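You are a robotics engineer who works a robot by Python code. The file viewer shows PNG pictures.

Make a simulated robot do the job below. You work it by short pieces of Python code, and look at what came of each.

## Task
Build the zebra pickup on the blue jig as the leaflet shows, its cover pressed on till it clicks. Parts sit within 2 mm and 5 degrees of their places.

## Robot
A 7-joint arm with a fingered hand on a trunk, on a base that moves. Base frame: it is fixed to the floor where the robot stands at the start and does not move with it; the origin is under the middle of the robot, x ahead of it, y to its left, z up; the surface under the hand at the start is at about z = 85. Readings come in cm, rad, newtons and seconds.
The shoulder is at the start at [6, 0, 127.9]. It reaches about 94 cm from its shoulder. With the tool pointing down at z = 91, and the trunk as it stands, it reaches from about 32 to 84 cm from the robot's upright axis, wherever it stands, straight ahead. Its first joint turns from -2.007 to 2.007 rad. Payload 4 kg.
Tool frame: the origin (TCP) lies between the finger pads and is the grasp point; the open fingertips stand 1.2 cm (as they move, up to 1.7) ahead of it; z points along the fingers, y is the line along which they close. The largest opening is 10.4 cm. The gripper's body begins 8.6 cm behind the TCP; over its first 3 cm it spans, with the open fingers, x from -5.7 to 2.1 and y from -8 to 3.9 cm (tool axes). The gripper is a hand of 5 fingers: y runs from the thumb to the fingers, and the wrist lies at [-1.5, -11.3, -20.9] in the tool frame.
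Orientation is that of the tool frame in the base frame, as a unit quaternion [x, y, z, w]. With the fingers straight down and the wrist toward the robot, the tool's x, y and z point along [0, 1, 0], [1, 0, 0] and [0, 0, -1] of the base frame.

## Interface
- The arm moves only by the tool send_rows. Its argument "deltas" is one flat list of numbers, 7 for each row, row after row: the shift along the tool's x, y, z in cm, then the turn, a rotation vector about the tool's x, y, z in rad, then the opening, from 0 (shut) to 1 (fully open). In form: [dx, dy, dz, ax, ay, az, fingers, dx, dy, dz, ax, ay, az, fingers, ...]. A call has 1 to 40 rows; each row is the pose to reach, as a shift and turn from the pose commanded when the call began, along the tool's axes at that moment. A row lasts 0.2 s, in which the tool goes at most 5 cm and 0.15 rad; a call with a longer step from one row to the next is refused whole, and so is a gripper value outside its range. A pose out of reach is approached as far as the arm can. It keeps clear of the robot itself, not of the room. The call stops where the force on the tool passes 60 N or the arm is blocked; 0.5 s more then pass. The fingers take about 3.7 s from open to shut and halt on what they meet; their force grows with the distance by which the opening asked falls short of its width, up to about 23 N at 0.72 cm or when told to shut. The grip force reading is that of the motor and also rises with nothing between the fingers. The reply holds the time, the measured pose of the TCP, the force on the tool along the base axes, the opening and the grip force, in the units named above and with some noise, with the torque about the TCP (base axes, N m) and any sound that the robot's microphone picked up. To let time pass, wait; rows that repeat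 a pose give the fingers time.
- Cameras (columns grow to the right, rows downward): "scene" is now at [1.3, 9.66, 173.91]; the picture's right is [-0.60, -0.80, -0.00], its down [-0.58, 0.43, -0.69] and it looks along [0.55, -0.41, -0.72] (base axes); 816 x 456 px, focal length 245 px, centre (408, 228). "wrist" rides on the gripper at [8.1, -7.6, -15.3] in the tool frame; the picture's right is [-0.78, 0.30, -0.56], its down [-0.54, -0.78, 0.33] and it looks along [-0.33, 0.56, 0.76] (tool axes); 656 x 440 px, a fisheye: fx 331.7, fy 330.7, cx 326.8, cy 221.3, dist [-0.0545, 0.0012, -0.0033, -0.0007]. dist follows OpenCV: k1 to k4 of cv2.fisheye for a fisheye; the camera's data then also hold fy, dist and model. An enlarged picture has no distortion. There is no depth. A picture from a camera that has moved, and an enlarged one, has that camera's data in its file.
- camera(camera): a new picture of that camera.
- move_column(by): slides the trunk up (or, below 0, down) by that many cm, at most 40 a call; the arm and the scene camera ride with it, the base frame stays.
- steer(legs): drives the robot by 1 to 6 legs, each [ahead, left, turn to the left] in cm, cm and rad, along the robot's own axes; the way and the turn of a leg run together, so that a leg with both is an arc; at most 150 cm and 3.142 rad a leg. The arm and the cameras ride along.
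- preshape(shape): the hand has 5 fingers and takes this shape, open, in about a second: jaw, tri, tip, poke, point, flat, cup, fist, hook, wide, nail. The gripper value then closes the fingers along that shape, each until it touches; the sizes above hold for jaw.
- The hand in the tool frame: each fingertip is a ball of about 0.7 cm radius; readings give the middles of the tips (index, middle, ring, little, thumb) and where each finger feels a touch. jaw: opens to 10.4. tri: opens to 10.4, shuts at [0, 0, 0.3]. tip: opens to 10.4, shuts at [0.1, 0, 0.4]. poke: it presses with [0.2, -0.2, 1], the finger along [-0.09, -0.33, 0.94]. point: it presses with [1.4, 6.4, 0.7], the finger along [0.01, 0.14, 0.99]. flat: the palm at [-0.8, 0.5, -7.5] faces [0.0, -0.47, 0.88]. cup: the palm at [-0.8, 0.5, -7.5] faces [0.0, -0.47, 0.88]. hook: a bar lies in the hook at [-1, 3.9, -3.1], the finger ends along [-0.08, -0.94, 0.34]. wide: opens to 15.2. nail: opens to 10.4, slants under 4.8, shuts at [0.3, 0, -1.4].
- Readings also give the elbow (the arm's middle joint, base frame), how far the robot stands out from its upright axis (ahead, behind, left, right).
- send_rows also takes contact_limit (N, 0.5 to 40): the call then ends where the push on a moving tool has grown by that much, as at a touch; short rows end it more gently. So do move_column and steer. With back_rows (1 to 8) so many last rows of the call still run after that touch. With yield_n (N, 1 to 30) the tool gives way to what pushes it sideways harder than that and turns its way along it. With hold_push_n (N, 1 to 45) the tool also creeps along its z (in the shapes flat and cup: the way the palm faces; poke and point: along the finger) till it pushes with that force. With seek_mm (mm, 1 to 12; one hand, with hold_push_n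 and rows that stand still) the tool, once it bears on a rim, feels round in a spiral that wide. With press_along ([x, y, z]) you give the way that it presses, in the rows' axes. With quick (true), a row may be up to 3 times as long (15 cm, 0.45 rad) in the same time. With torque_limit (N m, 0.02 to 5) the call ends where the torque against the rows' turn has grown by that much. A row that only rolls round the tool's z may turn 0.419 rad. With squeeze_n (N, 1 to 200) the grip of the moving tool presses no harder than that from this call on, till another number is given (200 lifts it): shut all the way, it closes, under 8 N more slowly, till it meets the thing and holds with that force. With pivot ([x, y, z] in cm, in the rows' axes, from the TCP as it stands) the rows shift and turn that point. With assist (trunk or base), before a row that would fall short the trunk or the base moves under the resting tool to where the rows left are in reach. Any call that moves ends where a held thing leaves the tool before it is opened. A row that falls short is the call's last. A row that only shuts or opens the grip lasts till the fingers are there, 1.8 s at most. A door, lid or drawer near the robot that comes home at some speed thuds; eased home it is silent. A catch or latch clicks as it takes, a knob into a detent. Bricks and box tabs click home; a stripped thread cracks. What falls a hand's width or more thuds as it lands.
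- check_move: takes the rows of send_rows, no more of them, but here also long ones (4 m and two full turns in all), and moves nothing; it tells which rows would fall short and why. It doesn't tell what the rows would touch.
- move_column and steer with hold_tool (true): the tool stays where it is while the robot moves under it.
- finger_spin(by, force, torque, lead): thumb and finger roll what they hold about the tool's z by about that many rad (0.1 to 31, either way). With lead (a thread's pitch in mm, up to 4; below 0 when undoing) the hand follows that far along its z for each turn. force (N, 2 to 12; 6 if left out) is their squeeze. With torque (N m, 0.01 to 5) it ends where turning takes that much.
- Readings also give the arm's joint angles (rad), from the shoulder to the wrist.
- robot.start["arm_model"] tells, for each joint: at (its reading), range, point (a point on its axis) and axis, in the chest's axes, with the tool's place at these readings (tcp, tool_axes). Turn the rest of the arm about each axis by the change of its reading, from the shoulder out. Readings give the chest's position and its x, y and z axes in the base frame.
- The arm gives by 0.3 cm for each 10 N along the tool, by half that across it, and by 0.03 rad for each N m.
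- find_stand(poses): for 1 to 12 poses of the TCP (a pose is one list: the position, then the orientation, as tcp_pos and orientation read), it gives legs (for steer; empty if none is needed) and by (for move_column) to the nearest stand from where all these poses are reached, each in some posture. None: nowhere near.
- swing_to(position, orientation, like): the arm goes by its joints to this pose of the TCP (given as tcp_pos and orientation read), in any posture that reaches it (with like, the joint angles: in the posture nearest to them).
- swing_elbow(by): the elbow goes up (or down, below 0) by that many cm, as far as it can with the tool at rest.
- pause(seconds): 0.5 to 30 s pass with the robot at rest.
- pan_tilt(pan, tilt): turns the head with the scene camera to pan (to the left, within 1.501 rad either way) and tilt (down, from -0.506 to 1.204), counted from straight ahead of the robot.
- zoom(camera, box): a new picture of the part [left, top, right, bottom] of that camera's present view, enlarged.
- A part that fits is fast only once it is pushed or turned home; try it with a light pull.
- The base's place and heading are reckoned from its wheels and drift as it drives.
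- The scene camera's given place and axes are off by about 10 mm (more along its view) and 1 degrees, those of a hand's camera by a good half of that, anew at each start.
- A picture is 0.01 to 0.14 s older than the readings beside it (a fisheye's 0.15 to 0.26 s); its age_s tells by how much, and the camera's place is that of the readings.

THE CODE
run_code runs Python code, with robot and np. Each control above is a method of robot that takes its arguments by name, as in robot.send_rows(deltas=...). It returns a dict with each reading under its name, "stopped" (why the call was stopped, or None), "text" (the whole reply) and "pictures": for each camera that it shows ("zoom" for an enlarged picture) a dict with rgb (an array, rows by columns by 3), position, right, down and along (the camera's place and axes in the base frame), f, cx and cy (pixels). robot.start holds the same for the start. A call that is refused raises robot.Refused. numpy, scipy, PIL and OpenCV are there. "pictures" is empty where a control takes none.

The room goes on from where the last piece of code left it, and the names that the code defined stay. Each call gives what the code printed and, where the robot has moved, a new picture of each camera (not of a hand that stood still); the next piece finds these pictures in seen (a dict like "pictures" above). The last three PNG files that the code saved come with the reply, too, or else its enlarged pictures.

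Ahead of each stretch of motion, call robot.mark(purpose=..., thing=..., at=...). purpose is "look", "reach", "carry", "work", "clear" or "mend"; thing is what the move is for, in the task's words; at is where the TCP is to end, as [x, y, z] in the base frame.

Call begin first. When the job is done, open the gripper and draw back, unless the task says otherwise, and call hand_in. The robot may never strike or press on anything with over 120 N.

Request:
begin()

```text
The code runs in /workdir/runs/start0.
t: 0.0
tcp_pos: [21.44, -51.33, 110.23]
orientation: [0.707, 0.707, 0.001, -0.001]
ft_force: [0.6, 0.3, 0.0]
wrist_torque: [-0.04, 0.0, -0.01]
opening: 10.36
finger_force: 0.1
shape: jaw
fingertips: [[0.56, 5.78, 0.3], [-1.09, 5.93, 0.38], [-2.8, 5.89, -0.04], [-4.32, 5.68, -1.93], [0.05, -5.88, 0.24]]
joint angles: [1.613, 0.801, 0.178, 1.426, 0.641, 0.972, -1.874]
elbow: [4.95, -25.26, 152.15]
trunk travel left (down, up): [-85.9, 13.1]
robot x, y, heading: [-0.05, -0.17, 0.002]
stands out: [28.9, 27.6, 27.6, 58.2]
chest position: [0.06, -0.15, 127.88]
chest axes: [[1.0, 0.0, -0.0001], [0.0, 1.0, 0.0013], [0.0001, -0.0013, 1.0]]
head pan, tilt: [-0.639, 0.808]
at 0 s; pictures: scene, wrist
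```

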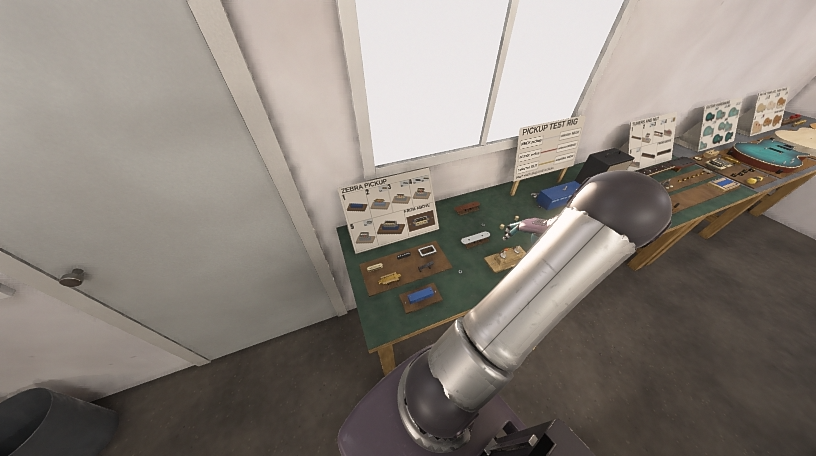

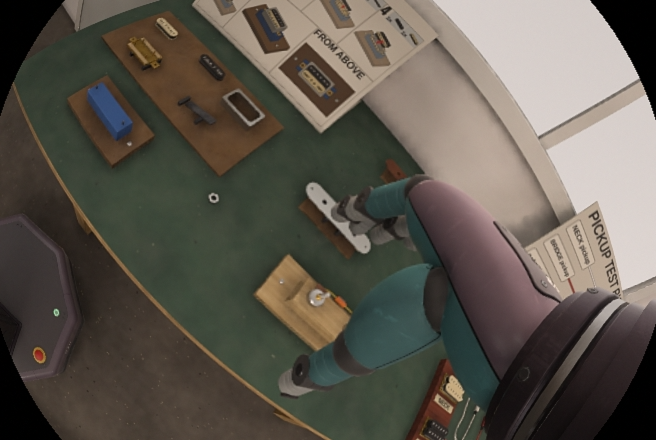

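```python
from PIL import Image
import cv2, json
def save(p,name):
    Image.fromarray(p['rgb']).save(name)
print(robot.start.keys())
print(robot.start['arm_model'])
for k,v in robot.start['pictures'].items():
    print(k,{a:b for a,b in v.items() if a!='rgb'})
r=robot.zoom(camera='scene',box=[330,160,450,260]); save(r['pictures']['zoom'],'a.png'); print(r['pictures']['zoom']['rgb'].shape, r['text'])
r=robot.zoom(camera='scene',box=[350,230,470,320]); save(r['pictures']['zoom'],'b.png')
r=robot.zoom(camera='wrist',box=[60,0,300,180]); save(r['pictures']['zoom'],'c.png')
```

```text
dict_keys(['stopped', 'text', 't', 'tcp_pos', 'orientation', 'ft_force', 'wrist_torque', 'opening', 'finger_force', 'shape', 'fingertips', 'joint angles', 'elbow', 'trunk travel left (down, up)', 'robot x, y, heading', 'stands out', 'chest position', 'chest axes', 'head pan, tilt', 'pictures', 'arm_model'])
{'at': [1.61216, 0.80076, 0.17802, 1.42593, 0.64054, 0.97145, -1.87379], 'range': [[-1.95477, 1.95477], [-0.31416, 2.70526], [-2.56563, 2.56563], [0.03491, 2.6529], [-2.86234, 2.86234], [-2.00713, 2.00713], [-3.00197, 3.00197]], 'point': [[5.98, 0.15, -9.99], [5.98, 0.16, 0.01], [5.67, -7.36, 7.33], [4.94, -24.91, 24.41], [6.54, -33.75, 17.72], [9.94, -52.52, 3.5], [14.15, -52.53, -2.09]], 'axis': [[0.0001, -0.0013, -1.0], [0.9991, -0.0413, 0.0002], [-0.0298, -0.7163, 0.6971], [0.9884, 0.0827, 0.1271], [0.1428, -0.7891, -0.5975], [0.7621, -0.2975, 0.5751], [0.602, -0.0014, -0.7985]], 'slides': [False, False, False, False, False, False, False], 'tcp': [21.29, -51.06, -17.42], 'tool_axes': [[0.0, 1.0, -0.0017], [1.0, 0.0, 0.0002], [0.0002, -0.0017, -1.0]]}
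scene {'position': array([  1.3 ,   9.66, 173.91]), 'right': array([-0.5958, -0.8032, -0.0009]), 'down': array([-0.5811,  0.4319, -0.6898]), 'along': array([ 0.5544, -0.4104, -0.724 ]), 'f': 245.3, 'cx': 408.0, 'cy': 228.0, 'age_s': 0.045}
wrist {'position': array([ 13.59, -43.26, 125.63]), 'right': array([ 0.2964, -0.7765,  0.556 ]), 'down': array([-0.7758, -0.5354, -0.3341]), 'along': array([ 0.5571, -0.3323, -0.7611]), 'f': 331.7, 'cx': 326.8, 'cy': 221.3, 'fy': 330.7, 'dist': array([-0.0545,  0.0012, -0.0033, -0.0007]), 'model': 'fisheye', 'age_s': 0.248}
(456, 816, 3) 4.56 times; it has an f, cx and cy of its own
at 0 s; pictures: a.png, b.png, c.png
```

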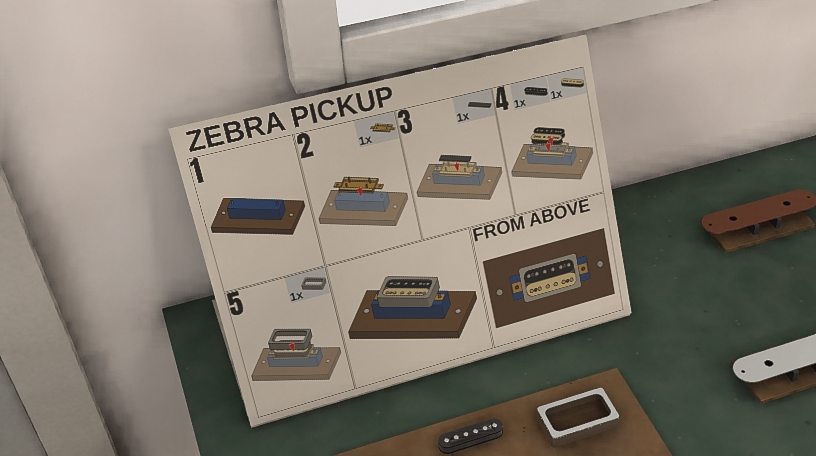

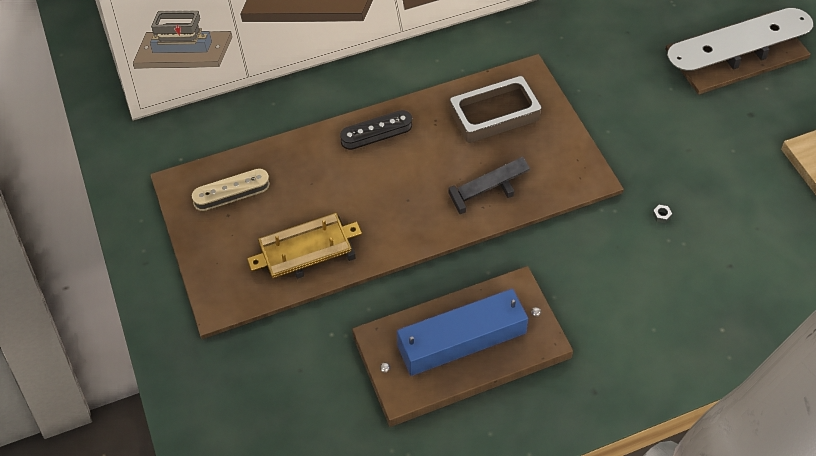

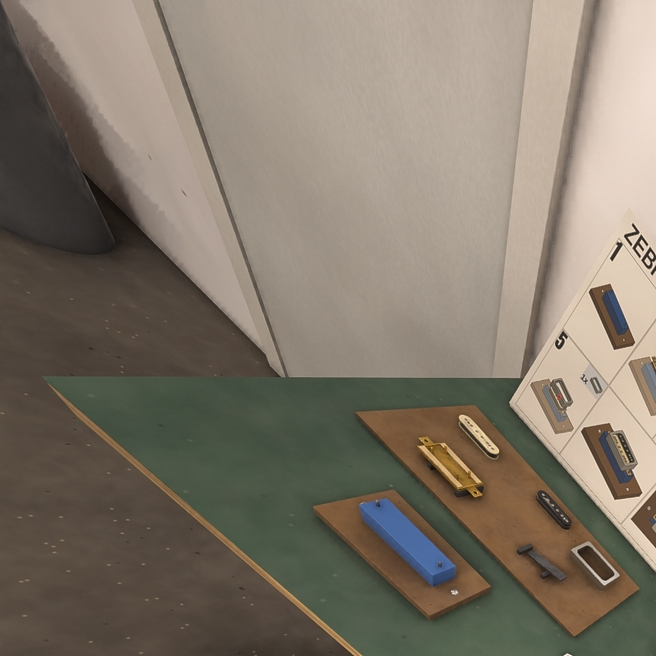

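```python
def Z(cam,box,name=None):
    r=robot.zoom(camera=cam,box=box); p=r['pictures']['zoom']
    if name: save(p,name)
    print(r['text'], p['rgb'].shape, {a:b for a,b in p.items() if a!='rgb'})
    return p
p=Z('scene',[340,180,400,216],'a.png')
p=Z('scene',[385,168,440,205],'b.png')
p=Z('scene',[375,205,445,245],'c.png')
```

```text
12.67 times; it has an f, cx and cy of its own (456, 816, 3) {'position': array([  1.3 ,   9.66, 173.91]), 'right': array([-0.5958, -0.8032, -0.0009]), 'down': array([-0.5811,  0.4319, -0.6898]), 'along': array([ 0.5544, -0.4104, -0.724 ]), 'f': 3107.8, 'cx': 889.3, 'cy': 608.0, 'age_s': 0.045}
12.33 times; it has an f, cx and cy of its own (456, 816, 3) {'position': array([  1.3 ,   9.66, 173.91]), 'right': array([-0.5958, -0.8032, -0.0009]), 'down': array([-0.5811,  0.4319, -0.6898]), 'along': array([ 0.5544, -0.4104, -0.724 ]), 'f': 3023.8, 'cx': 352.5, 'cy': 739.5, 'age_s': 0.045}
11.40 times; it has an f, cx and cy of its own (456, 816, 3) {'position': array([  1.3 ,   9.66, 173.91]), 'right': array([-0.5958, -0.8032, -0.0009]), 'down': array([-0.5811,  0.4319, -0.6898]), 'along': array([ 0.5544, -0.4104, -0.724 ]), 'f': 2797.0, 'cx': 385.2, 'cy': 262.2, 'age_s': 0.045}
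at 0 s; pictures: a.png, b.png, c.png
```

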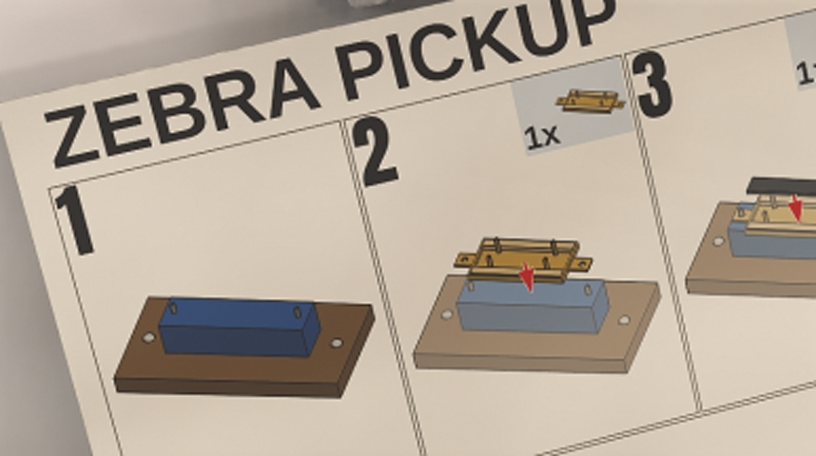

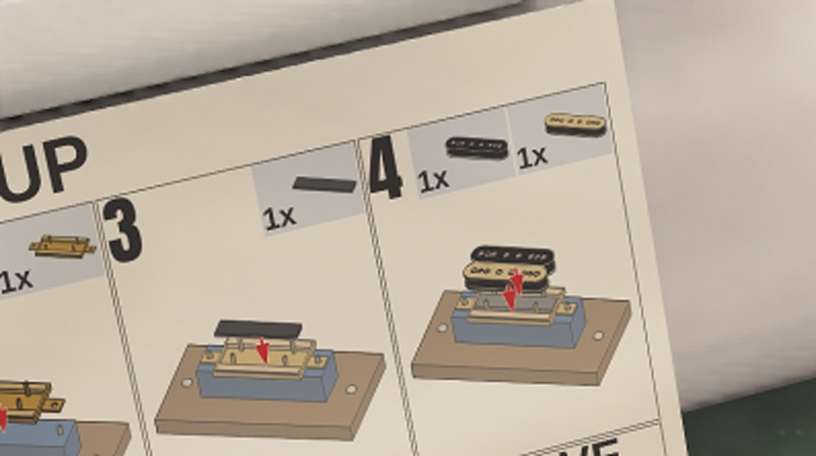

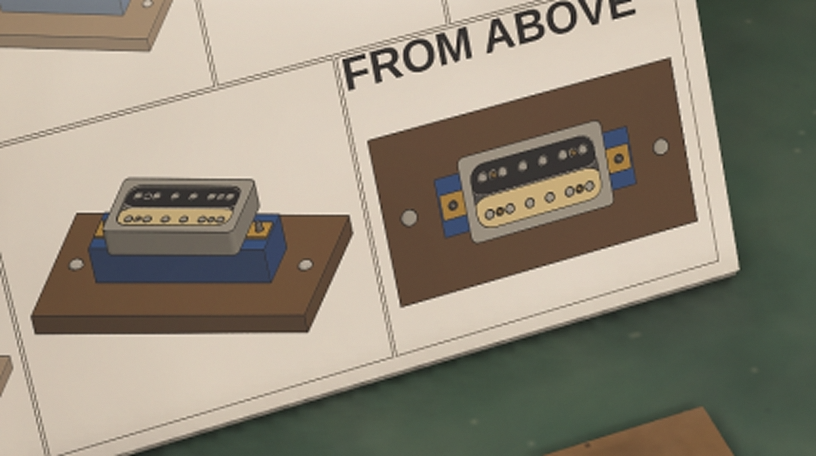

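```python
pa=Z('scene',[360,255,410,290],'a.png')
pb=Z('scene',[390,240,445,278],'b.png')
pc=Z('scene',[395,278,448,315],'c.png')
```

```text
13.03 times; it has an f, cx and cy of its own (456, 816, 3) {'position': array([  1.3 ,   9.66, 173.91]), 'right': array([-0.5958, -0.8032, -0.0009]), 'down': array([-0.5811,  0.4319, -0.6898]), 'along': array([ 0.5544, -0.4104, -0.724 ]), 'f': 3196.5, 'cx': 707.7, 'cy': -351.8, 'age_s': 0.045}
12.00 times; it has an f, cx and cy of its own (456, 816, 3) {'position': array([  1.3 ,   9.66, 173.91]), 'right': array([-0.5958, -0.8032, -0.0009]), 'down': array([-0.5811,  0.4319, -0.6898]), 'along': array([ 0.5544, -0.4104, -0.724 ]), 'f': 2944.2, 'cx': 294.0, 'cy': -144.0, 'age_s': 0.045}
12.33 times; it has an f, cx and cy of its own (456, 816, 3) {'position': array([  1.3 ,   9.66, 173.91]), 'right': array([-0.5958, -0.8032, -0.0009]), 'down': array([-0.5811,  0.4319, -0.6898]), 'along': array([ 0.5544, -0.4104, -0.724 ]), 'f': 3023.8, 'cx': 241.6, 'cy': -616.2, 'age_s': 0.045}
at 0 s; pictures: a.png, b.png, c.png
```

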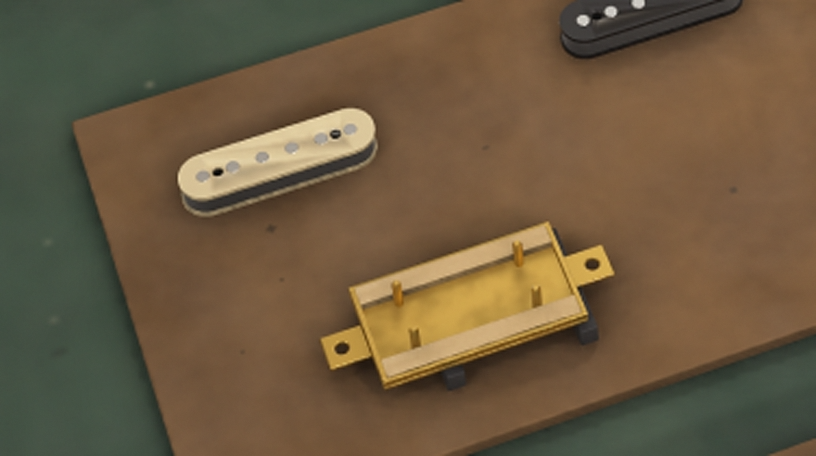

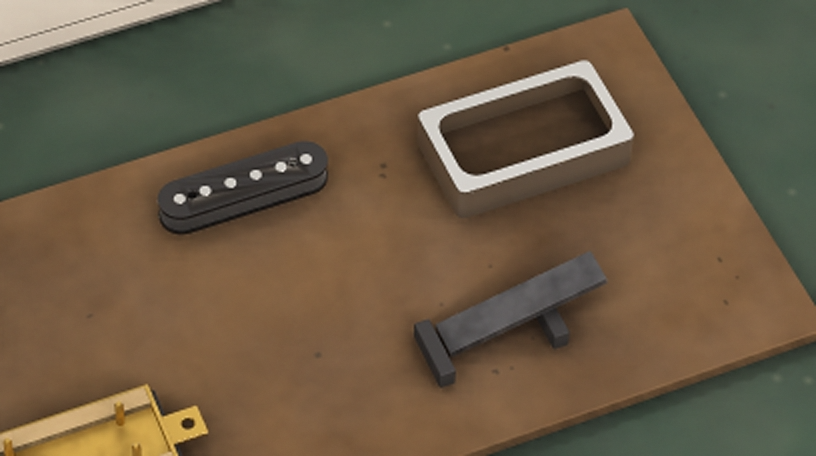

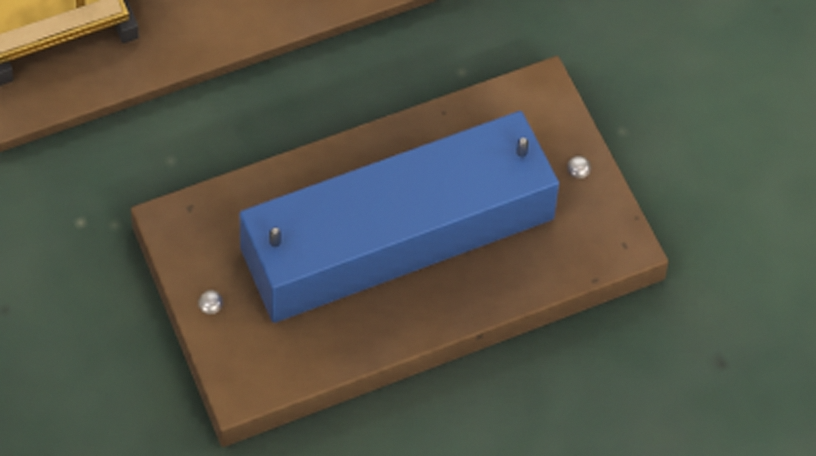

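```python
wa=Z('wrist',[80,75,145,150],'a.png')
wb=Z('wrist',[120,10,185,75],'b.png')
wc=Z('wrist',[170,48,270,135],'c.png')
```

```text
4.28 times; it has an f, cx and cy of its own (656, 656, 3) {'position': array([ 13.59, -43.26, 125.63]), 'right': array([ 0.2964, -0.7765,  0.556 ]), 'down': array([-0.7758, -0.5354, -0.3341]), 'along': array([ 0.5571, -0.3323, -0.7611]), 'f': 1418.7, 'cx': 1560.3, 'cy': 969.6, 'age_s': 0.248}
4.34 times; it has an f, cx and cy of its own (656, 656, 3) {'position': array([ 13.59, -43.26, 125.63]), 'right': array([ 0.2964, -0.7765,  0.556 ]), 'down': array([-0.7758, -0.5354, -0.3341]), 'along': array([ 0.5571, -0.3323, -0.7611]), 'f': 1438.1, 'cx': 1378.0, 'cy': 1407.6, 'age_s': 0.248}
4.73 times; it has an f, cx and cy of its own (656, 656, 3) {'position': array([ 13.59, -43.26, 125.63]), 'right': array([ 0.2964, -0.7765,  0.556 ]), 'down': array([-0.7758, -0.5354, -0.3341]), 'along': array([ 0.5571, -0.3323, -0.7611]), 'f': 1570.4, 'cx': 935.1, 'cy': 1059.3, 'age_s': 0.248}
at 0 s; pictures: a.png, b.png, c.png
```

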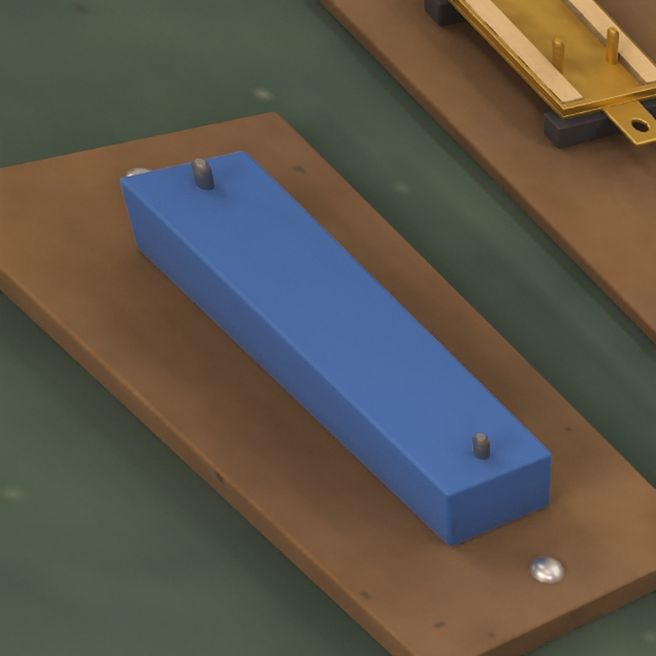

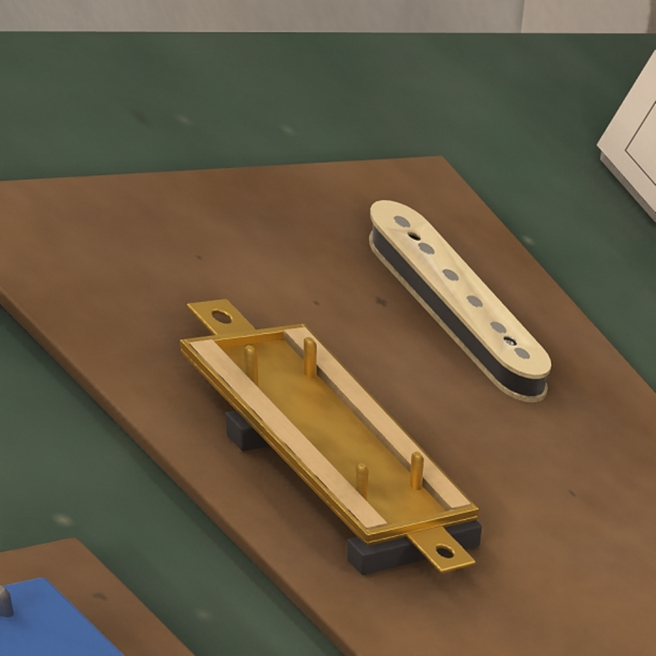

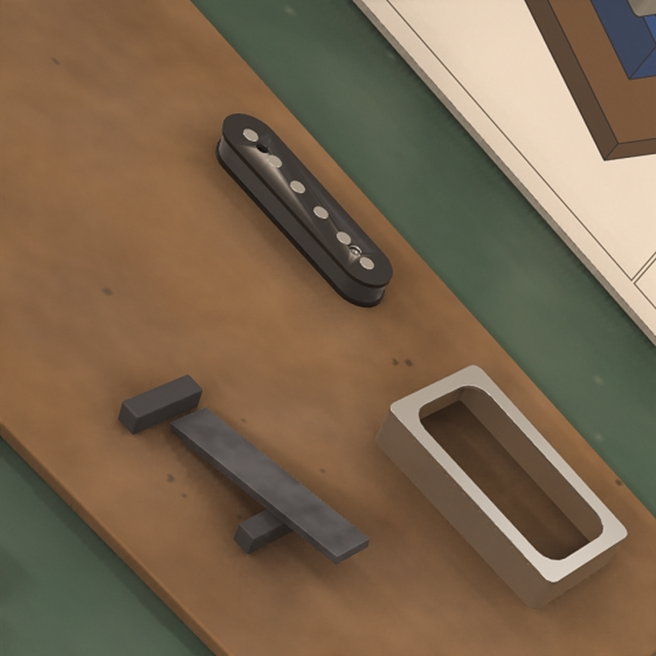

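```python
np.set_printoptions(precision=3,suppress=True,linewidth=160)
from scipy.spatial.transform import Rotation as Rot
def ray(p,u,v):
    if p.get('model')=='fisheye':
        K=np.array([[p['f'],0,p['cx']],[0,p['fy'],p['cy']],[0,0,1.]])
        x,y=cv2.fisheye.undistortPoints(np.array([[[u,v]]],float),K,np.array(p['dist'],float))[0,0]
    else:
        x=(u-p['cx'])/p['f']; y=(v-p['cy'])/p['f']
    d=p['right']*x+p['down']*y+p['along']
    return np.array(p['position'],float), d/np.linalg.norm(d)
def onz(p,u,v,z):
    o,d=ray(p,u,v); return o+d*(z-o[2])/d[2]
def tri(obs):
    A=np.zeros((3,3));b=np.zeros(3);rs=[]
    for p,u,v in obs:
        o,d=ray(p,u,v);M=np.eye(3)-np.outer(d,d);A+=M;b+=M@o;rs.append((o,M))
    x=np.linalg.solve(A,b)
    return x,[round(float(np.linalg.norm(M@(x-o))),2) for o,M in rs]
F0={
'jpinL':[(pc,275,230),(wa,200,162)],
'jpinR':[(pc,523,140),(wa,481,438)],
'jBL':[(pc,241,212),(wa,245,152)],
'jFL':[(pc,274,287),(wa,120,180)],
'jFR':[(pc,559,182),(wa,449,495)],
'jBR':[(pc,521,112),(wa,550,455)],
'jFRb':[(pc,555,217),(wa,453,545)],
'screwR':[(pc,579,167),(wa,547,569)],
'holeL':[(pa,342,348),(wb,222,317)],
'holeR':[(pa,592,264),(wb,445,551)],
'pBL':[(pa,397,284),(wb,309,340)],
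'pBR':[(pa,518,243),(wb,417,455)],
'pFL':[(pa,414,329),(wb,250,348)],
'pFR':[(pa,537,288),(wb,362,466)],
'crL':[(pa,218,172),(wb,414,236)],
'crR':[(pa,335,134),(wb,510,341)],
'bkL':[(pb,192,195),(wc,262,148)],
'bkR':[(pb,293,163),(wc,355,251)],
'mBL':[(pb,438,325),(wc,205,408)],
'mFL':[(pb,452,352),(wc,172,423)],
'mFR':[(pb,607,278),(wc,336,558)],
'mBR':[(pb,591,252),(wc,369,541)],
'cvBL':[(pb,417,113),(wc,476,362)],
'cvFL':[(pb,461,194),(wc,387,405)],
'cvFR':[(pb,636,137),(wc,552,585)],
'cvBR':[(pb,588,59),(wc,630,534)],
}
for k,o in F0.items(): print(k,*tri(o))
```

```text
jpinL [ 37.895 -18.547  87.542] [0.3, 0.3]
jpinR [ 35.641 -26.76   87.577] [0.28, 0.28]
jBL [ 39.374 -18.322  86.763] [0.31, 0.31]
jFL [ 36.689 -17.596  86.8  ] [0.3, 0.3]
jFR [ 34.124 -27.006  86.885] [0.3, 0.3]
jBR [ 36.774 -27.699  86.804] [0.29, 0.29]
jFRb [ 34.105 -27.021  84.661] [0.32, 0.32]
screwR [ 35.005 -28.848  84.609] [0.31, 0.31]
holeL [ 52.159 -13.32   84.644] [0.29, 0.29]
holeR [ 49.898 -21.511  84.719] [0.28, 0.28]
pBL [ 52.418 -15.681  85.837] [0.29, 0.29]
pBR [ 51.338 -19.643  85.865] [0.26, 0.26]
pFL [ 50.695 -15.207  85.857] [0.29, 0.29]
pFR [ 49.587 -19.176  85.893] [0.28, 0.28]
crL [ 60.311 -13.579  84.654] [0.27, 0.27]
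crR [ 59.249 -17.519  84.672] [0.25, 0.25]
bkL [ 57.941 -27.429  84.754] [0.23, 0.23]
bkR [ 56.856 -31.377  84.771] [0.22, 0.22]
mBL [ 48.086 -31.438  84.25 ] [0.25, 0.25]
mFL [ 46.876 -31.117  84.244] [0.26, 0.26]
mFR [ 45.235 -36.991  85.673] [0.21, 0.21]
mBR [ 46.538 -37.349  85.581] [0.23, 0.23]
cvBL [ 55.533 -36.327  85.451] [0.22, 0.22]
cvFL [ 51.511 -35.237  85.487] [0.24, 0.24]
cvFR [ 49.58  -42.234  85.529] [0.2, 0.2]
cvBR [ 53.613 -43.305  85.467] [0.18, 0.18]
at 0 s; pictures: none, as the robot has not moved
```

```python
def proj(p,X):
    d=np.array(X,float)-p['position']
    c=np.array([d@p['right'],d@p['down'],d@p['along']])
    if p.get('model')=='fisheye':
        K=np.array([[p['f'],0,p['cx']],[0,p['fy'],p['cy']],[0,0,1.]])
        return cv2.fisheye.distortPoints(np.array([[c[:2]/c[2]]]),K,np.array(p['dist'],float))[0,0]
    return np.array([p['cx']+p['f']*c[0]/c[2],p['cy']+p['f']*c[1]/c[2]])
s=robot.start
print({k:v for k,v in s.items() if k not in('pictures','arm_model','text')})
R0=Rot.from_quat(s['orientation']); P0=np.array(s['tcp_pos'])
tips=[P0+R0.apply(t) for t in s['fingertips']]
for t in tips: print(proj(s['pictures']['wrist'],t))
def drawtips(p,tips,name):
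    im=p['rgb'].copy()
    for t in tips:
        u=proj(p,t); rr=0.7*p['f']/((t-p['position'])@p['along'])
        cv2.circle(im,(int(u[0]),int(u[1])),int(rr),(255,0,0),1); cv2.circle(im,(int(u[0]),int(u[1])),2,(255,0,0),-1)
    Image.fromarray(im).save(name)
ta=Z('wrist',[260,340,340,420]); drawtips(ta,tips,'a.png')
tb=Z('wrist',[320,170,420,260]); drawtips(tb,tips,'b.png')
tc=Z('scene',[490,205,560,250]); drawtips(tc,tips,'c.png')
for i in range(4):
    r=robot.camera(camera='wrist'); print({k:v for k,v in r.items() if k not in('pictures',)}, {a:b for a,b in r['pictures']['wrist'].items() if a!='rgb'})
```

```text
{'stopped': None, 't': 0.0, 'tcp_pos': [21.44, -51.33, 110.23], 'orientation': [0.707, 0.707, 0.001, -0.001], 'ft_force': [0.6, 0.3, 0.0], 'wrist_torque': [-0.04, 0.0, -0.01], 'opening': 10.36, 'finger_force': 0.1, 'shape': 'jaw', 'fingertips': [[0.56, 5.78, 0.3], [-1.09, 5.93, 0.38], [-2.8, 5.89, -0.04], [-4.32, 5.68, -1.93], [0.05, -5.88, 0.24]], 'joint angles': [1.613, 0.801, 0.178, 1.426, 0.641, 0.972, -1.874], 'elbow': [4.95, -25.26, 152.15], 'trunk travel left (down, up)': [-85.9, 13.1], 'robot x, y, heading': [-0.05, -0.17, 0.002], 'stands out': [28.9, 27.6, 27.6, 58.2], 'chest position': [0.06, -0.15, 127.88], 'chest axes': [[1.0, 0.0, -0.0001], [0.0, 1.0, 0.0013], [0.0001, -0.0013, 1.0]], 'head pan, tilt': [-0.639, 0.808]}
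[343.955 201.705]
[361.963 213.861]
[383.471 225.497]
[416.992 230.738]
[290.506 374.698]
5.82 times; it has an f, cx and cy of its own (656, 656, 3) {'position': array([ 13.59, -43.26, 125.63]), 'right': array([ 0.296, -0.776,  0.556]), 'down': array([-0.776, -0.535, -0.334]), 'along': array([ 0.557, -0.332, -0.761]), 'f': 1929.5, 'cx': 515.3, 'cy': -730.3, 'age_s': 0.248}
6.31 times; it has an f, cx and cy of its own (656, 656, 3) {'position': array([ 13.59, -43.26, 125.63]), 'right': array([ 0.296, -0.776,  0.556]), 'down': array([-0.776, -0.535, -0.334]), 'along': array([ 0.557, -0.332, -0.761]), 'f': 2094.6, 'cx': 42.9, 'cy': 369.9, 'age_s': 0.248}
10.14 times; it has an f, cx and cy of its own (456, 816, 3) {'position': array([  1.3 ,   9.66, 173.91]), 'right': array([-0.596, -0.803, -0.001]), 'down': array([-0.581,  0.432, -0.69 ]), 'along': array([ 0.554, -0.41 , -0.724]), 'f': 2486.2, 'cx': -777.6, 'cy': 233.1, 'age_s': 0.045}
{'stopped': None, 'text': 'taken', 'taken': ''} {'position': array([ 13.59, -43.26, 125.63]), 'right': array([ 0.296, -0.776,  0.556]), 'down': array([-0.776, -0.535, -0.334]), 'along': array([ 0.557, -0.332, -0.761]), 'f': 331.7, 'cx': 326.8, 'cy': 221.3, 'fy': 330.7, 'dist': array([-0.054,  0.001, -0.003, -0.001]), 'model': 'fisheye', 'age_s': 0.248}
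{'stopped': None, 'text': 'taken', 'taken': ''} {'position': array([ 13.59, -43.26, 125.63]), 'right': array([ 0.296, -0.776,  0.556]), 'down': array([-0.776, -0.535, -0.334]), 'along': array([ 0.557, -0.332, -0.761]), 'f': 331.7, 'cx': 326.8, 'cy': 221.3, 'fy': 330.7, 'dist': array([-0.054,  0.001, -0.003, -0.001]), 'model': 'fisheye', 'age_s': 0.248}
{'stopped': None, 'text': 'taken', 'taken': ''} {'position': array([ 13.59, -43.26, 125.63]), 'right': array([ 0.296, -0.776,  0.556]), 'down': array([-0.776, -0.535, -0.334]), 'along': array([ 0.557, -0.332, -0.761]), 'f': 331.7, 'cx': 326.8, 'cy': 221.3, 'fy': 330.7, 'dist': array([-0.054,  0.001, -0.003, -0.001]), 'model': 'fisheye', 'age_s': 0.248}
{'stopped': None, 'text': 'taken', 'taken': ''} {'position': array([ 13.59, -43.26, 125.63]), 'right': array([ 0.296, -0.776,  0.556]), 'down': array([-0.776, -0.535, -0.334]), 'along': array([ 0.557, -0.332, -0.761]), 'f': 331.7, 'cx': 326.8, 'cy': 221.3, 'fy': 330.7, 'dist': array([-0.054,  0.001, -0.003, -0.001]), 'model': 'fisheye', 'age_s': 0.248}
at 0 s; pictures: a.png, b.png, c.png
```

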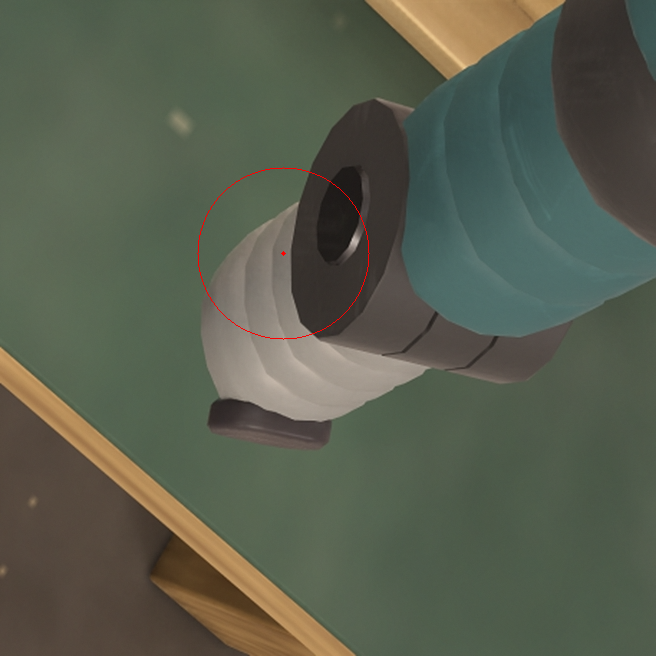

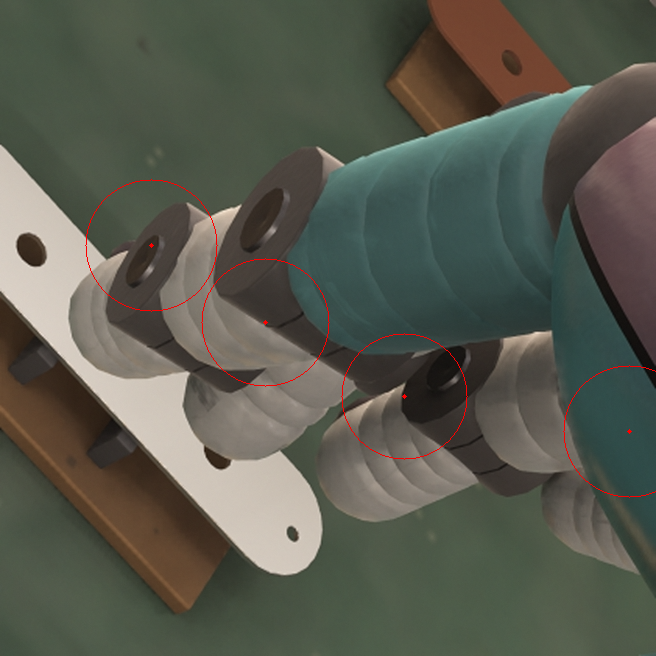

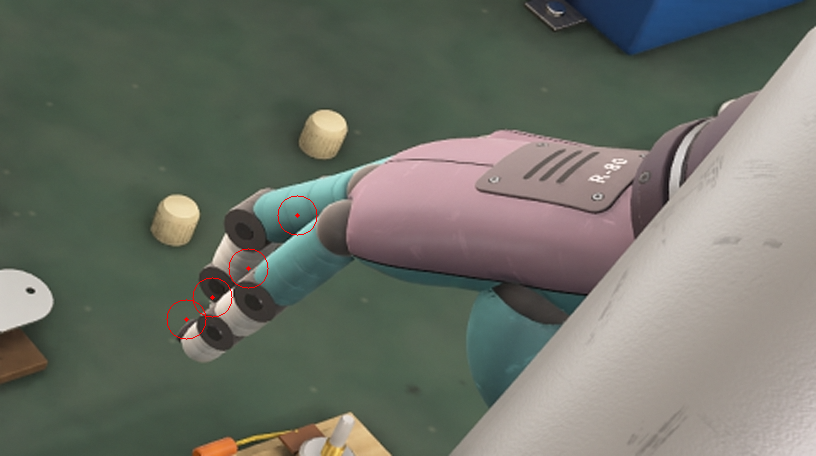

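```python
Rd=Rot.from_matrix(np.array([[0,1,0],[1,0,0],[0,0,-1.]]).T)
def RY(deg): return Rot.from_euler('z',deg,degrees=True)*Rd
class S: pass
S.P=np.array([21.3,-51.3,110.3]); S.R=R0; S.g=1.0; S.last=robot.start
LOG=[]
def show(r):
    S.last=r; LOG.append(r)
    print(r['text'])
def rows_to(P,R=None,g=None,n=None,via=None,v=3.5,w=0.11):
    P=np.array(P,float); R=S.R if R is None else R; g=S.g if g is None else g
    pts=[S.P]+[np.array(x,float) for x in (via or [])]+[P]
    # bezier through control points
    tt=np.linspace(0,1,400)
    def bez(t):
        q=[x.copy() for x in pts]
        while len(q)>1: q=[a*(1-t)+b*t for a,b in zip(q[:-1],q[1:])]
        return q[0]
    C=np.array([bez(t) for t in tt]); L=np.r_[0,np.cumsum(np.linalg.norm(np.diff(C,axis=0),axis=1))]
    rv=(S.R.inv()*R).as_rotvec()
    if n is None: n=int(max(2,np.ceil(max(L[-1]/v,np.linalg.norm(rv)/w)*1.3)))
    rows=[]
    for i in range(1,n+1):
        t=i/n; s=t*t*(3-2*t)*0.8+0.2*t
        x=np.array([np.interp(s*L[-1],L,C[:,k]) for k in range(3)]) if L[-1]>1e-9 else P
        rows+=list(S.R.inv().apply(x-S.P))+list(rv*s)+[S.g+(g-S.g)*min(1,t*1.3)]
    return [float(x) for x in rows],P,R,g
def go(P,R=None,g=None,n=None,via=None,v=3.5,w=0.11,**kw):
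    rows,P,R,g=rows_to(P,R,g,n,via,v,w)
    r=robot.send_rows(deltas=rows,**kw)
    S.P,S.R,S.g=P,R,g
    if r['stopped']:
        S.P=np.array(r['tcp_pos'],float)
    show(r); print('cmd',S.P,'err',np.array(r['tcp_pos'])-S.P,'rot err deg',np.degrees((Rot.from_quat(r['orientation'])*S.R.inv()).as_rotvec()))
    return r
def chk(P,R):
    d=list(S.R.inv().apply(np.array(P)-S.P))+list((S.R.inv()*R).as_rotvec())+[S.g]
    return robot.check_move(deltas=[float(x) for x in d])['text']
for P,y in [((37,-22.6,87),-15),((51,-17.4,85),-15),((60,-15.5,85),-15),((57.4,-29.4,85),-15),((52.5,-39,85),-15),((60,-15.5,85),75),((57.4,-29.4,85),75),((37,-22.6,88),75),((37,-22.6,88),-105),((46.7,-34,85),75)]:
    print(P,y,chk(P,RY(y)))
robot.mark(purpose='reach',thing='base plate',at=[51,-17.4,85])
show(robot.preshape(shape='tri'))
r=go((37.5,-24.5,97),RY(-15),g=0.58,via=[(30,-38,108)])
```

```text
(37, -22.6, 87) -15 every row is in reach
fingertips at the last pose, as now bent (base frame): [[42.8, -23.5, 86.7], [42.4, -25.2, 86.6], [42.0, -26.8, 87.0], [41.4, -28.2, 88.9], [31.3, -21.1, 86.7]]
(51, -17.4, 85) -15 every row is in reach
fingertips at the last pose, as now bent (base frame): [[56.8, -18.3, 84.6], [56.4, -20.0, 84.5], [56.0, -21.6, 84.9], [55.4, -23.0, 86.9], [45.3, -15.9, 84.7]]
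(60, -15.5, 85) -15 every row is in reach
fingertips at the last pose, as now bent (base frame): [[65.8, -16.4, 84.6], [65.4, -18.1, 84.5], [65.0, -19.7, 84.9], [64.4, -21.1, 86.9], [54.3, -14.0, 84.7]]
(57.4, -29.4, 85) -15 every row is in reach
fingertips at the last pose, as now bent (base frame): [[63.2, -30.3, 84.7], [62.8, -32.0, 84.6], [62.4, -33.6, 85.0], [61.8, -35.0, 86.9], [51.7, -27.9, 84.8]]
(52.5, -39, 85) -15 every row is in reach
fingertips at the last pose, as now bent (base frame): [[58.3, -39.9, 84.7], [57.9, -41.6, 84.6], [57.5, -43.2, 85.0], [56.9, -44.6, 86.9], [46.8, -37.5, 84.8]]
(60, -15.5, 85) 75 every row is in reach
fingertips at the last pose, as now bent (base frame): [[60.9, -9.7, 84.6], [62.6, -10.1, 84.5], [64.2, -10.5, 84.9], [65.6, -11.1, 86.8], [58.5, -21.2, 84.8]]
(57.4, -29.4, 85) 75 every row is in reach
fingertips at the last pose, as now bent (base frame): [[58.3, -23.6, 84.7], [60.0, -24.0, 84.6], [61.6, -24.4, 85.0], [63.0, -25.0, 86.9], [55.9, -35.1, 84.8]]
(37, -22.6, 88) 75 every row is in reach
fingertips at the last pose, as now bent (base frame): [[37.9, -16.8, 87.6], [39.6, -17.2, 87.5], [41.2, -17.6, 87.9], [42.6, -18.2, 89.8], [35.5, -28.3, 87.8]]
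(37, -22.6, 88) -105 every row is in reach
fingertips at the last pose, as now bent (base frame): [[36.1, -28.4, 87.7], [34.4, -28.0, 87.6], [32.8, -27.6, 88.0], [31.4, -27.0, 89.9], [38.5, -16.9, 87.7]]
(46.7, -34, 85) 75 every row is in reach
fingertips at the last pose, as now bent (base frame): [[47.6, -28.2, 84.7], [49.3, -28.6, 84.6], [50.9, -29.0, 85.0], [52.3, -29.6, 86.9], [45.2, -39.7, 84.8]]
t: 0.9
tcp_pos: [21.43, -51.3, 110.27]
orientation: [0.707, 0.707, 0.001, -0.001]
ft_force: [0.2, 0.1, 0.9]
wrist_torque: [0.03, 0.03, 0.02]
opening: 10.22
finger_force: 0.2
shape: tri
fingertips: [[0.88, 5.76, 0.27], [-0.95, 5.85, 0.39], [-2.51, -0.72, -5.11], [-3.75, -0.9, -5.53], [0.05, -5.88, 0.24]]
joint angles: [1.613, 0.799, 0.178, 1.426, 0.641, 0.972, -1.873]
elbow: [4.95, -25.26, 152.15]
trunk travel left (down, up): [-85.9, 13.1]
robot x, y, heading: [-0.05, -0.17, 0.002]
stands out: [28.9, 27.6, 27.6, 58.2]
chest position: [0.05, -0.15, 127.88]
chest axes: [[1.0, 0.0, -0.0001], [0.0, 1.0, 0.0013], [0.0001, -0.0013, 1.0]]
head pan, tilt: [-0.639, 0.808]
t: 4.8
tcp_pos: [37.49, -24.33, 96.81]
orientation: [0.793, 0.609, 0.0, 0.002]
ft_force: [-0.5, -0.4, 1.2]
wrist_torque: [0.0, 0.0, -0.01]
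opening: 6.05
finger_force: 0.1
shape: tri
fingertips: [[0.8, 3.66, 0.43], [-0.94, 3.68, 0.37], [-2.52, -0.6, -5.48], [-3.64, -0.84, -6.26], [0.04, -3.83, 0.32]]
joint angles: [1.815, 1.342, 1.072, 2.196, 0.785, -0.59, -2.042]
elbow: [-2.18, -33.06, 136.05]
joints allow a turn about the tool's z of: [5.76, -3.665]
trunk travel left (down, up): [-85.9, 13.1]
robot x, y, heading: [-0.05, -0.17, 0.002]
stands out: [44.1, 27.6, 27.6, 39.8]
chest position: [0.05, 0.04, 127.72]
chest axes: [[1.0, 0.0, -0.0002], [0.0, 1.0, 0.0009], [0.0002, -0.0009, 1.0]]
head pan, tilt: [-0.639, 0.808]
cmd [ 37.5 -24.5  97. ] err [-0.01  0.17 -0.19] rot err deg [-0.182 -0.14   0.046]
at 5 s; pictures: scene, wrist
```

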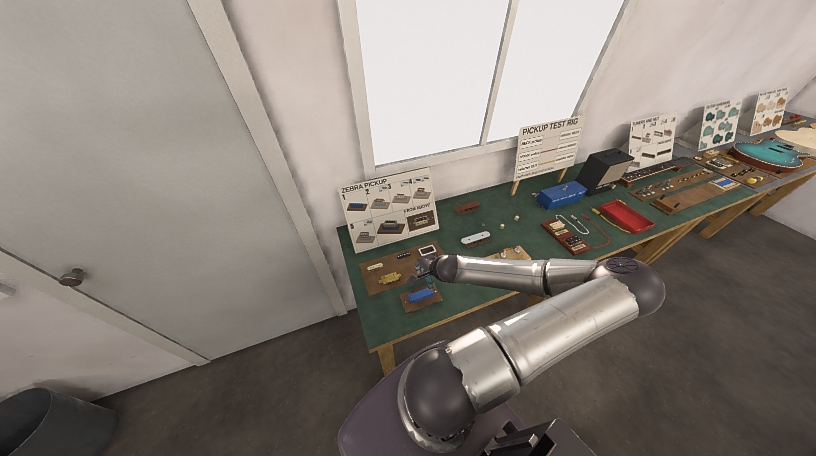

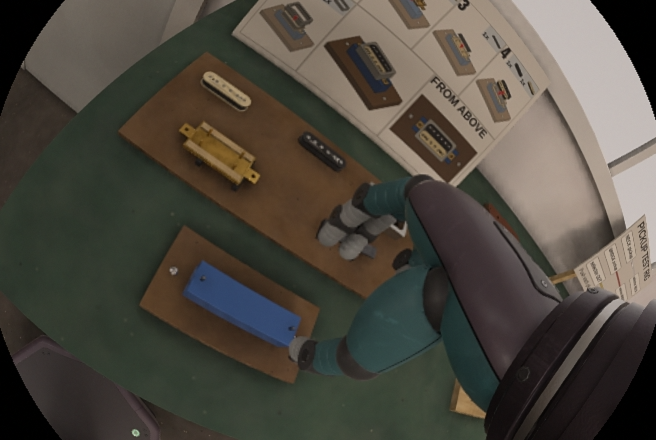

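```python
def Z(cam,box,name=None):
    r=robot.zoom(camera=cam,box=[int(round(b)) for b in box]); p=r['pictures']['zoom']
    p['cam']=cam; p['stop']=len(LOG)
    if name: save(p,name)
    return p
for p in (pa,pb,pc,tc): p['cam']='scene';p['stop']=0
for p in (wa,wb,wc,ta,tb): p['cam']='wrist';p['stop']=0
w1a=Z('wrist',[160,250,240,320],'a.png')
w1b=Z('wrist',[250,290,330,370],'b.png')
w1c=Z('wrist',[175,115,265,195],'c.png')
for p in (w1a,w1b,w1c): print({a:b for a,b in p.items() if a!='rgb'})
def camtool(p,r):
    R=Rot.from_quat(r['orientation']); M=np.array([p['right'],p['down'],p['along']]).T
    return R.inv().apply(p['position']-np.array(r['tcp_pos'])), R.inv().as_matrix()@M
print(camtool(wa,robot.start)); print(camtool(w1a,S.last))
print({a:b for a,b in seen['scene'].items() if a!='rgb'})
```

```text
{'position': array([ 32.08, -14.53, 112.12]), 'right': array([ 0.085, -0.823,  0.562]), 'down': array([-0.888, -0.318, -0.331]), 'along': array([ 0.452, -0.471, -0.758]), 'f': 2091.6, 'cx': 1220.3, 'cy': -127.7, 'age_s': 0.242, 'cam': 'wrist', 'stop': 2}
{'position': array([ 32.08, -14.53, 112.12]), 'right': array([ 0.085, -0.823,  0.562]), 'down': array([-0.888, -0.318, -0.331]), 'along': array([ 0.452, -0.471, -0.758]), 'f': 2265.9, 'cx': 608.3, 'cy': -479.0, 'age_s': 0.242, 'cam': 'wrist', 'stop': 2}
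{'position': array([ 32.08, -14.53, 112.12]), 'right': array([ 0.085, -0.823,  0.562]), 'down': array([-0.888, -0.318, -0.331]), 'along': array([ 0.452, -0.471, -0.758]), 'f': 1963.0, 'cx': 1027.7, 'cy': 768.1, 'age_s': 0.242, 'cam': 'wrist', 'stop': 2}
(array([  8.114,  -7.85 , -15.377]), array([[-0.775, -0.536, -0.334],
       [ 0.296, -0.776,  0.557],
       [-0.558,  0.333,  0.76 ]]))
(array([  8.035,  -7.707, -15.354]), array([[-0.774, -0.536, -0.336],
       [ 0.296, -0.777,  0.555],
       [-0.559,  0.33 ,  0.76 ]]))
{'position': array([  1.32,   9.73, 173.78]), 'right': array([-0.596, -0.803, -0.001]), 'down': array([-0.581,  0.432, -0.69 ]), 'along': array([ 0.554, -0.411, -0.724]), 'f': 245.3, 'cx': 408.0, 'cy': 228.0, 'age_s': 0.04}
at 5 s; pictures: a.png, b.png, c.png
```

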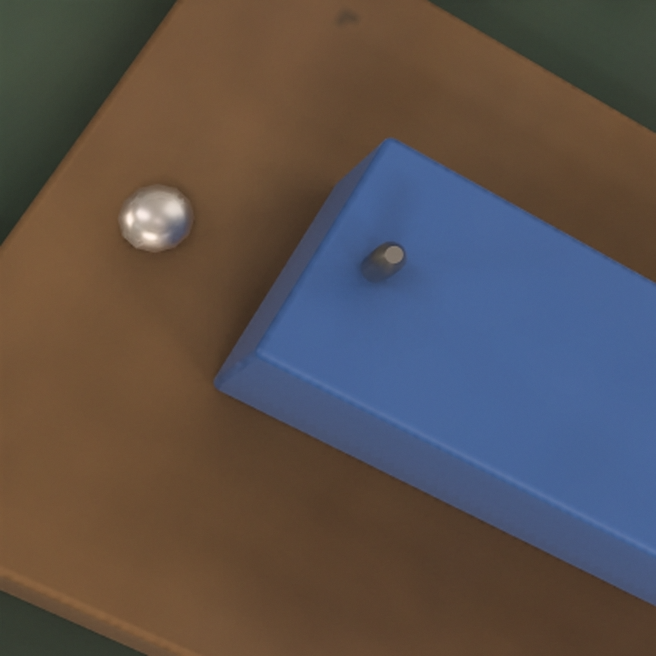

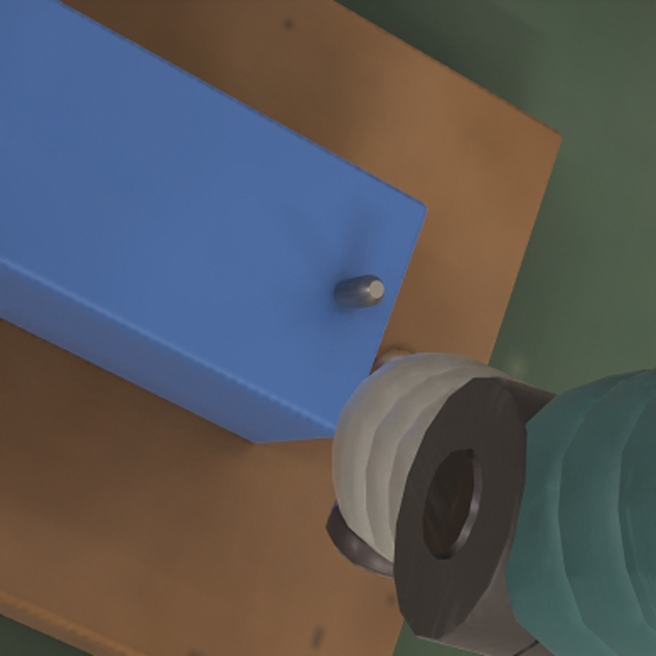

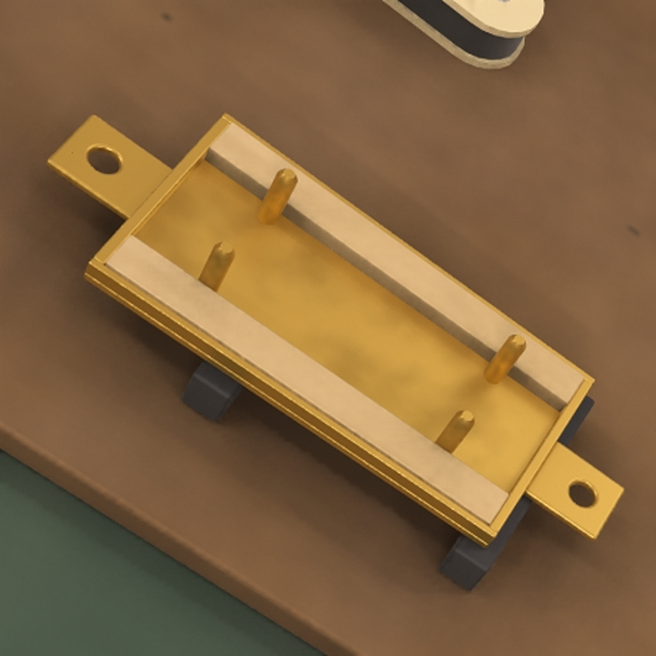

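```python
w1d=Z('wrist',[195,62,258,118],'a.png')
w1e=Z('wrist',[290,120,355,180],'b.png')
w1f=Z('wrist',[305,195,390,275],'c.png')
```

```text
at 5 s; pictures: a.png, b.png, c.png
```

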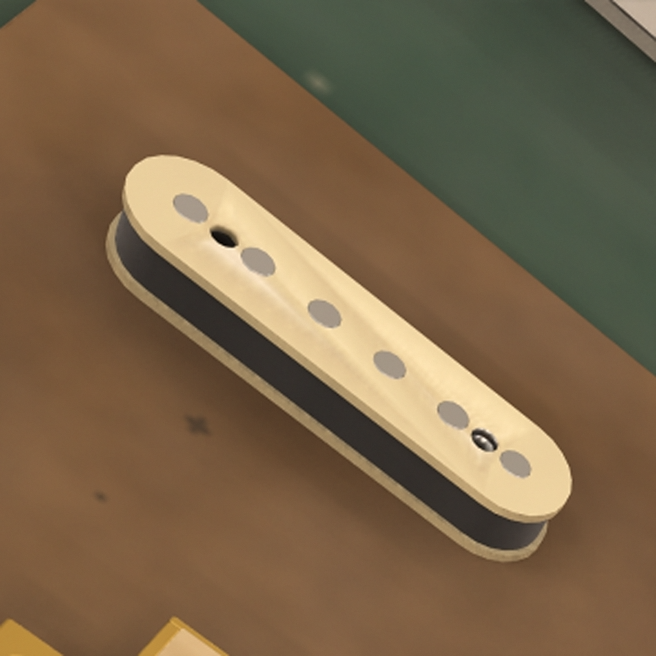

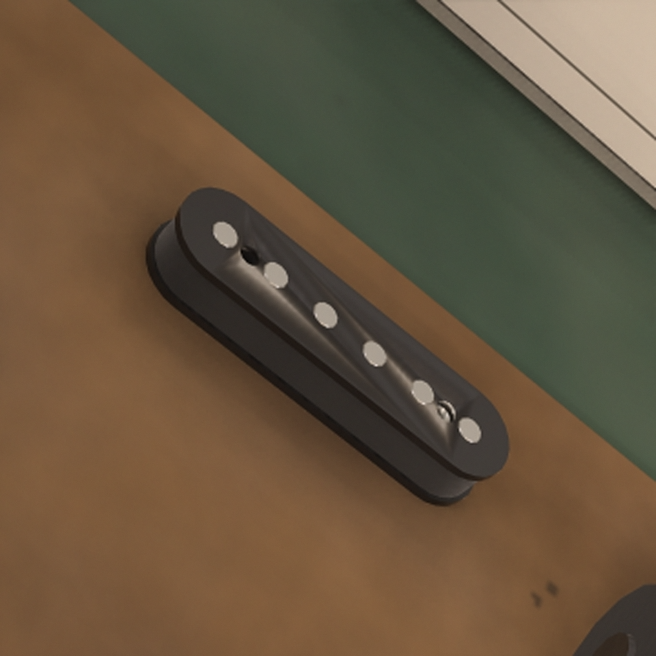

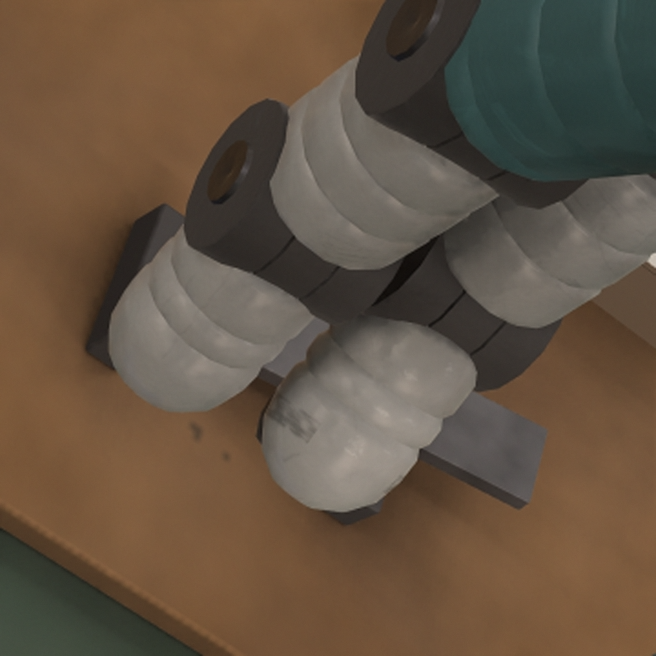

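```python
l1=Z('wrist',[385,90,490,185],'a.png')
l2=Z('wrist',[320,30,410,115],'b.png')
l3=Z('wrist',[430,25,525,125],'c.png')
```

```text
at 5 s; pictures: a.png, b.png, c.png
```

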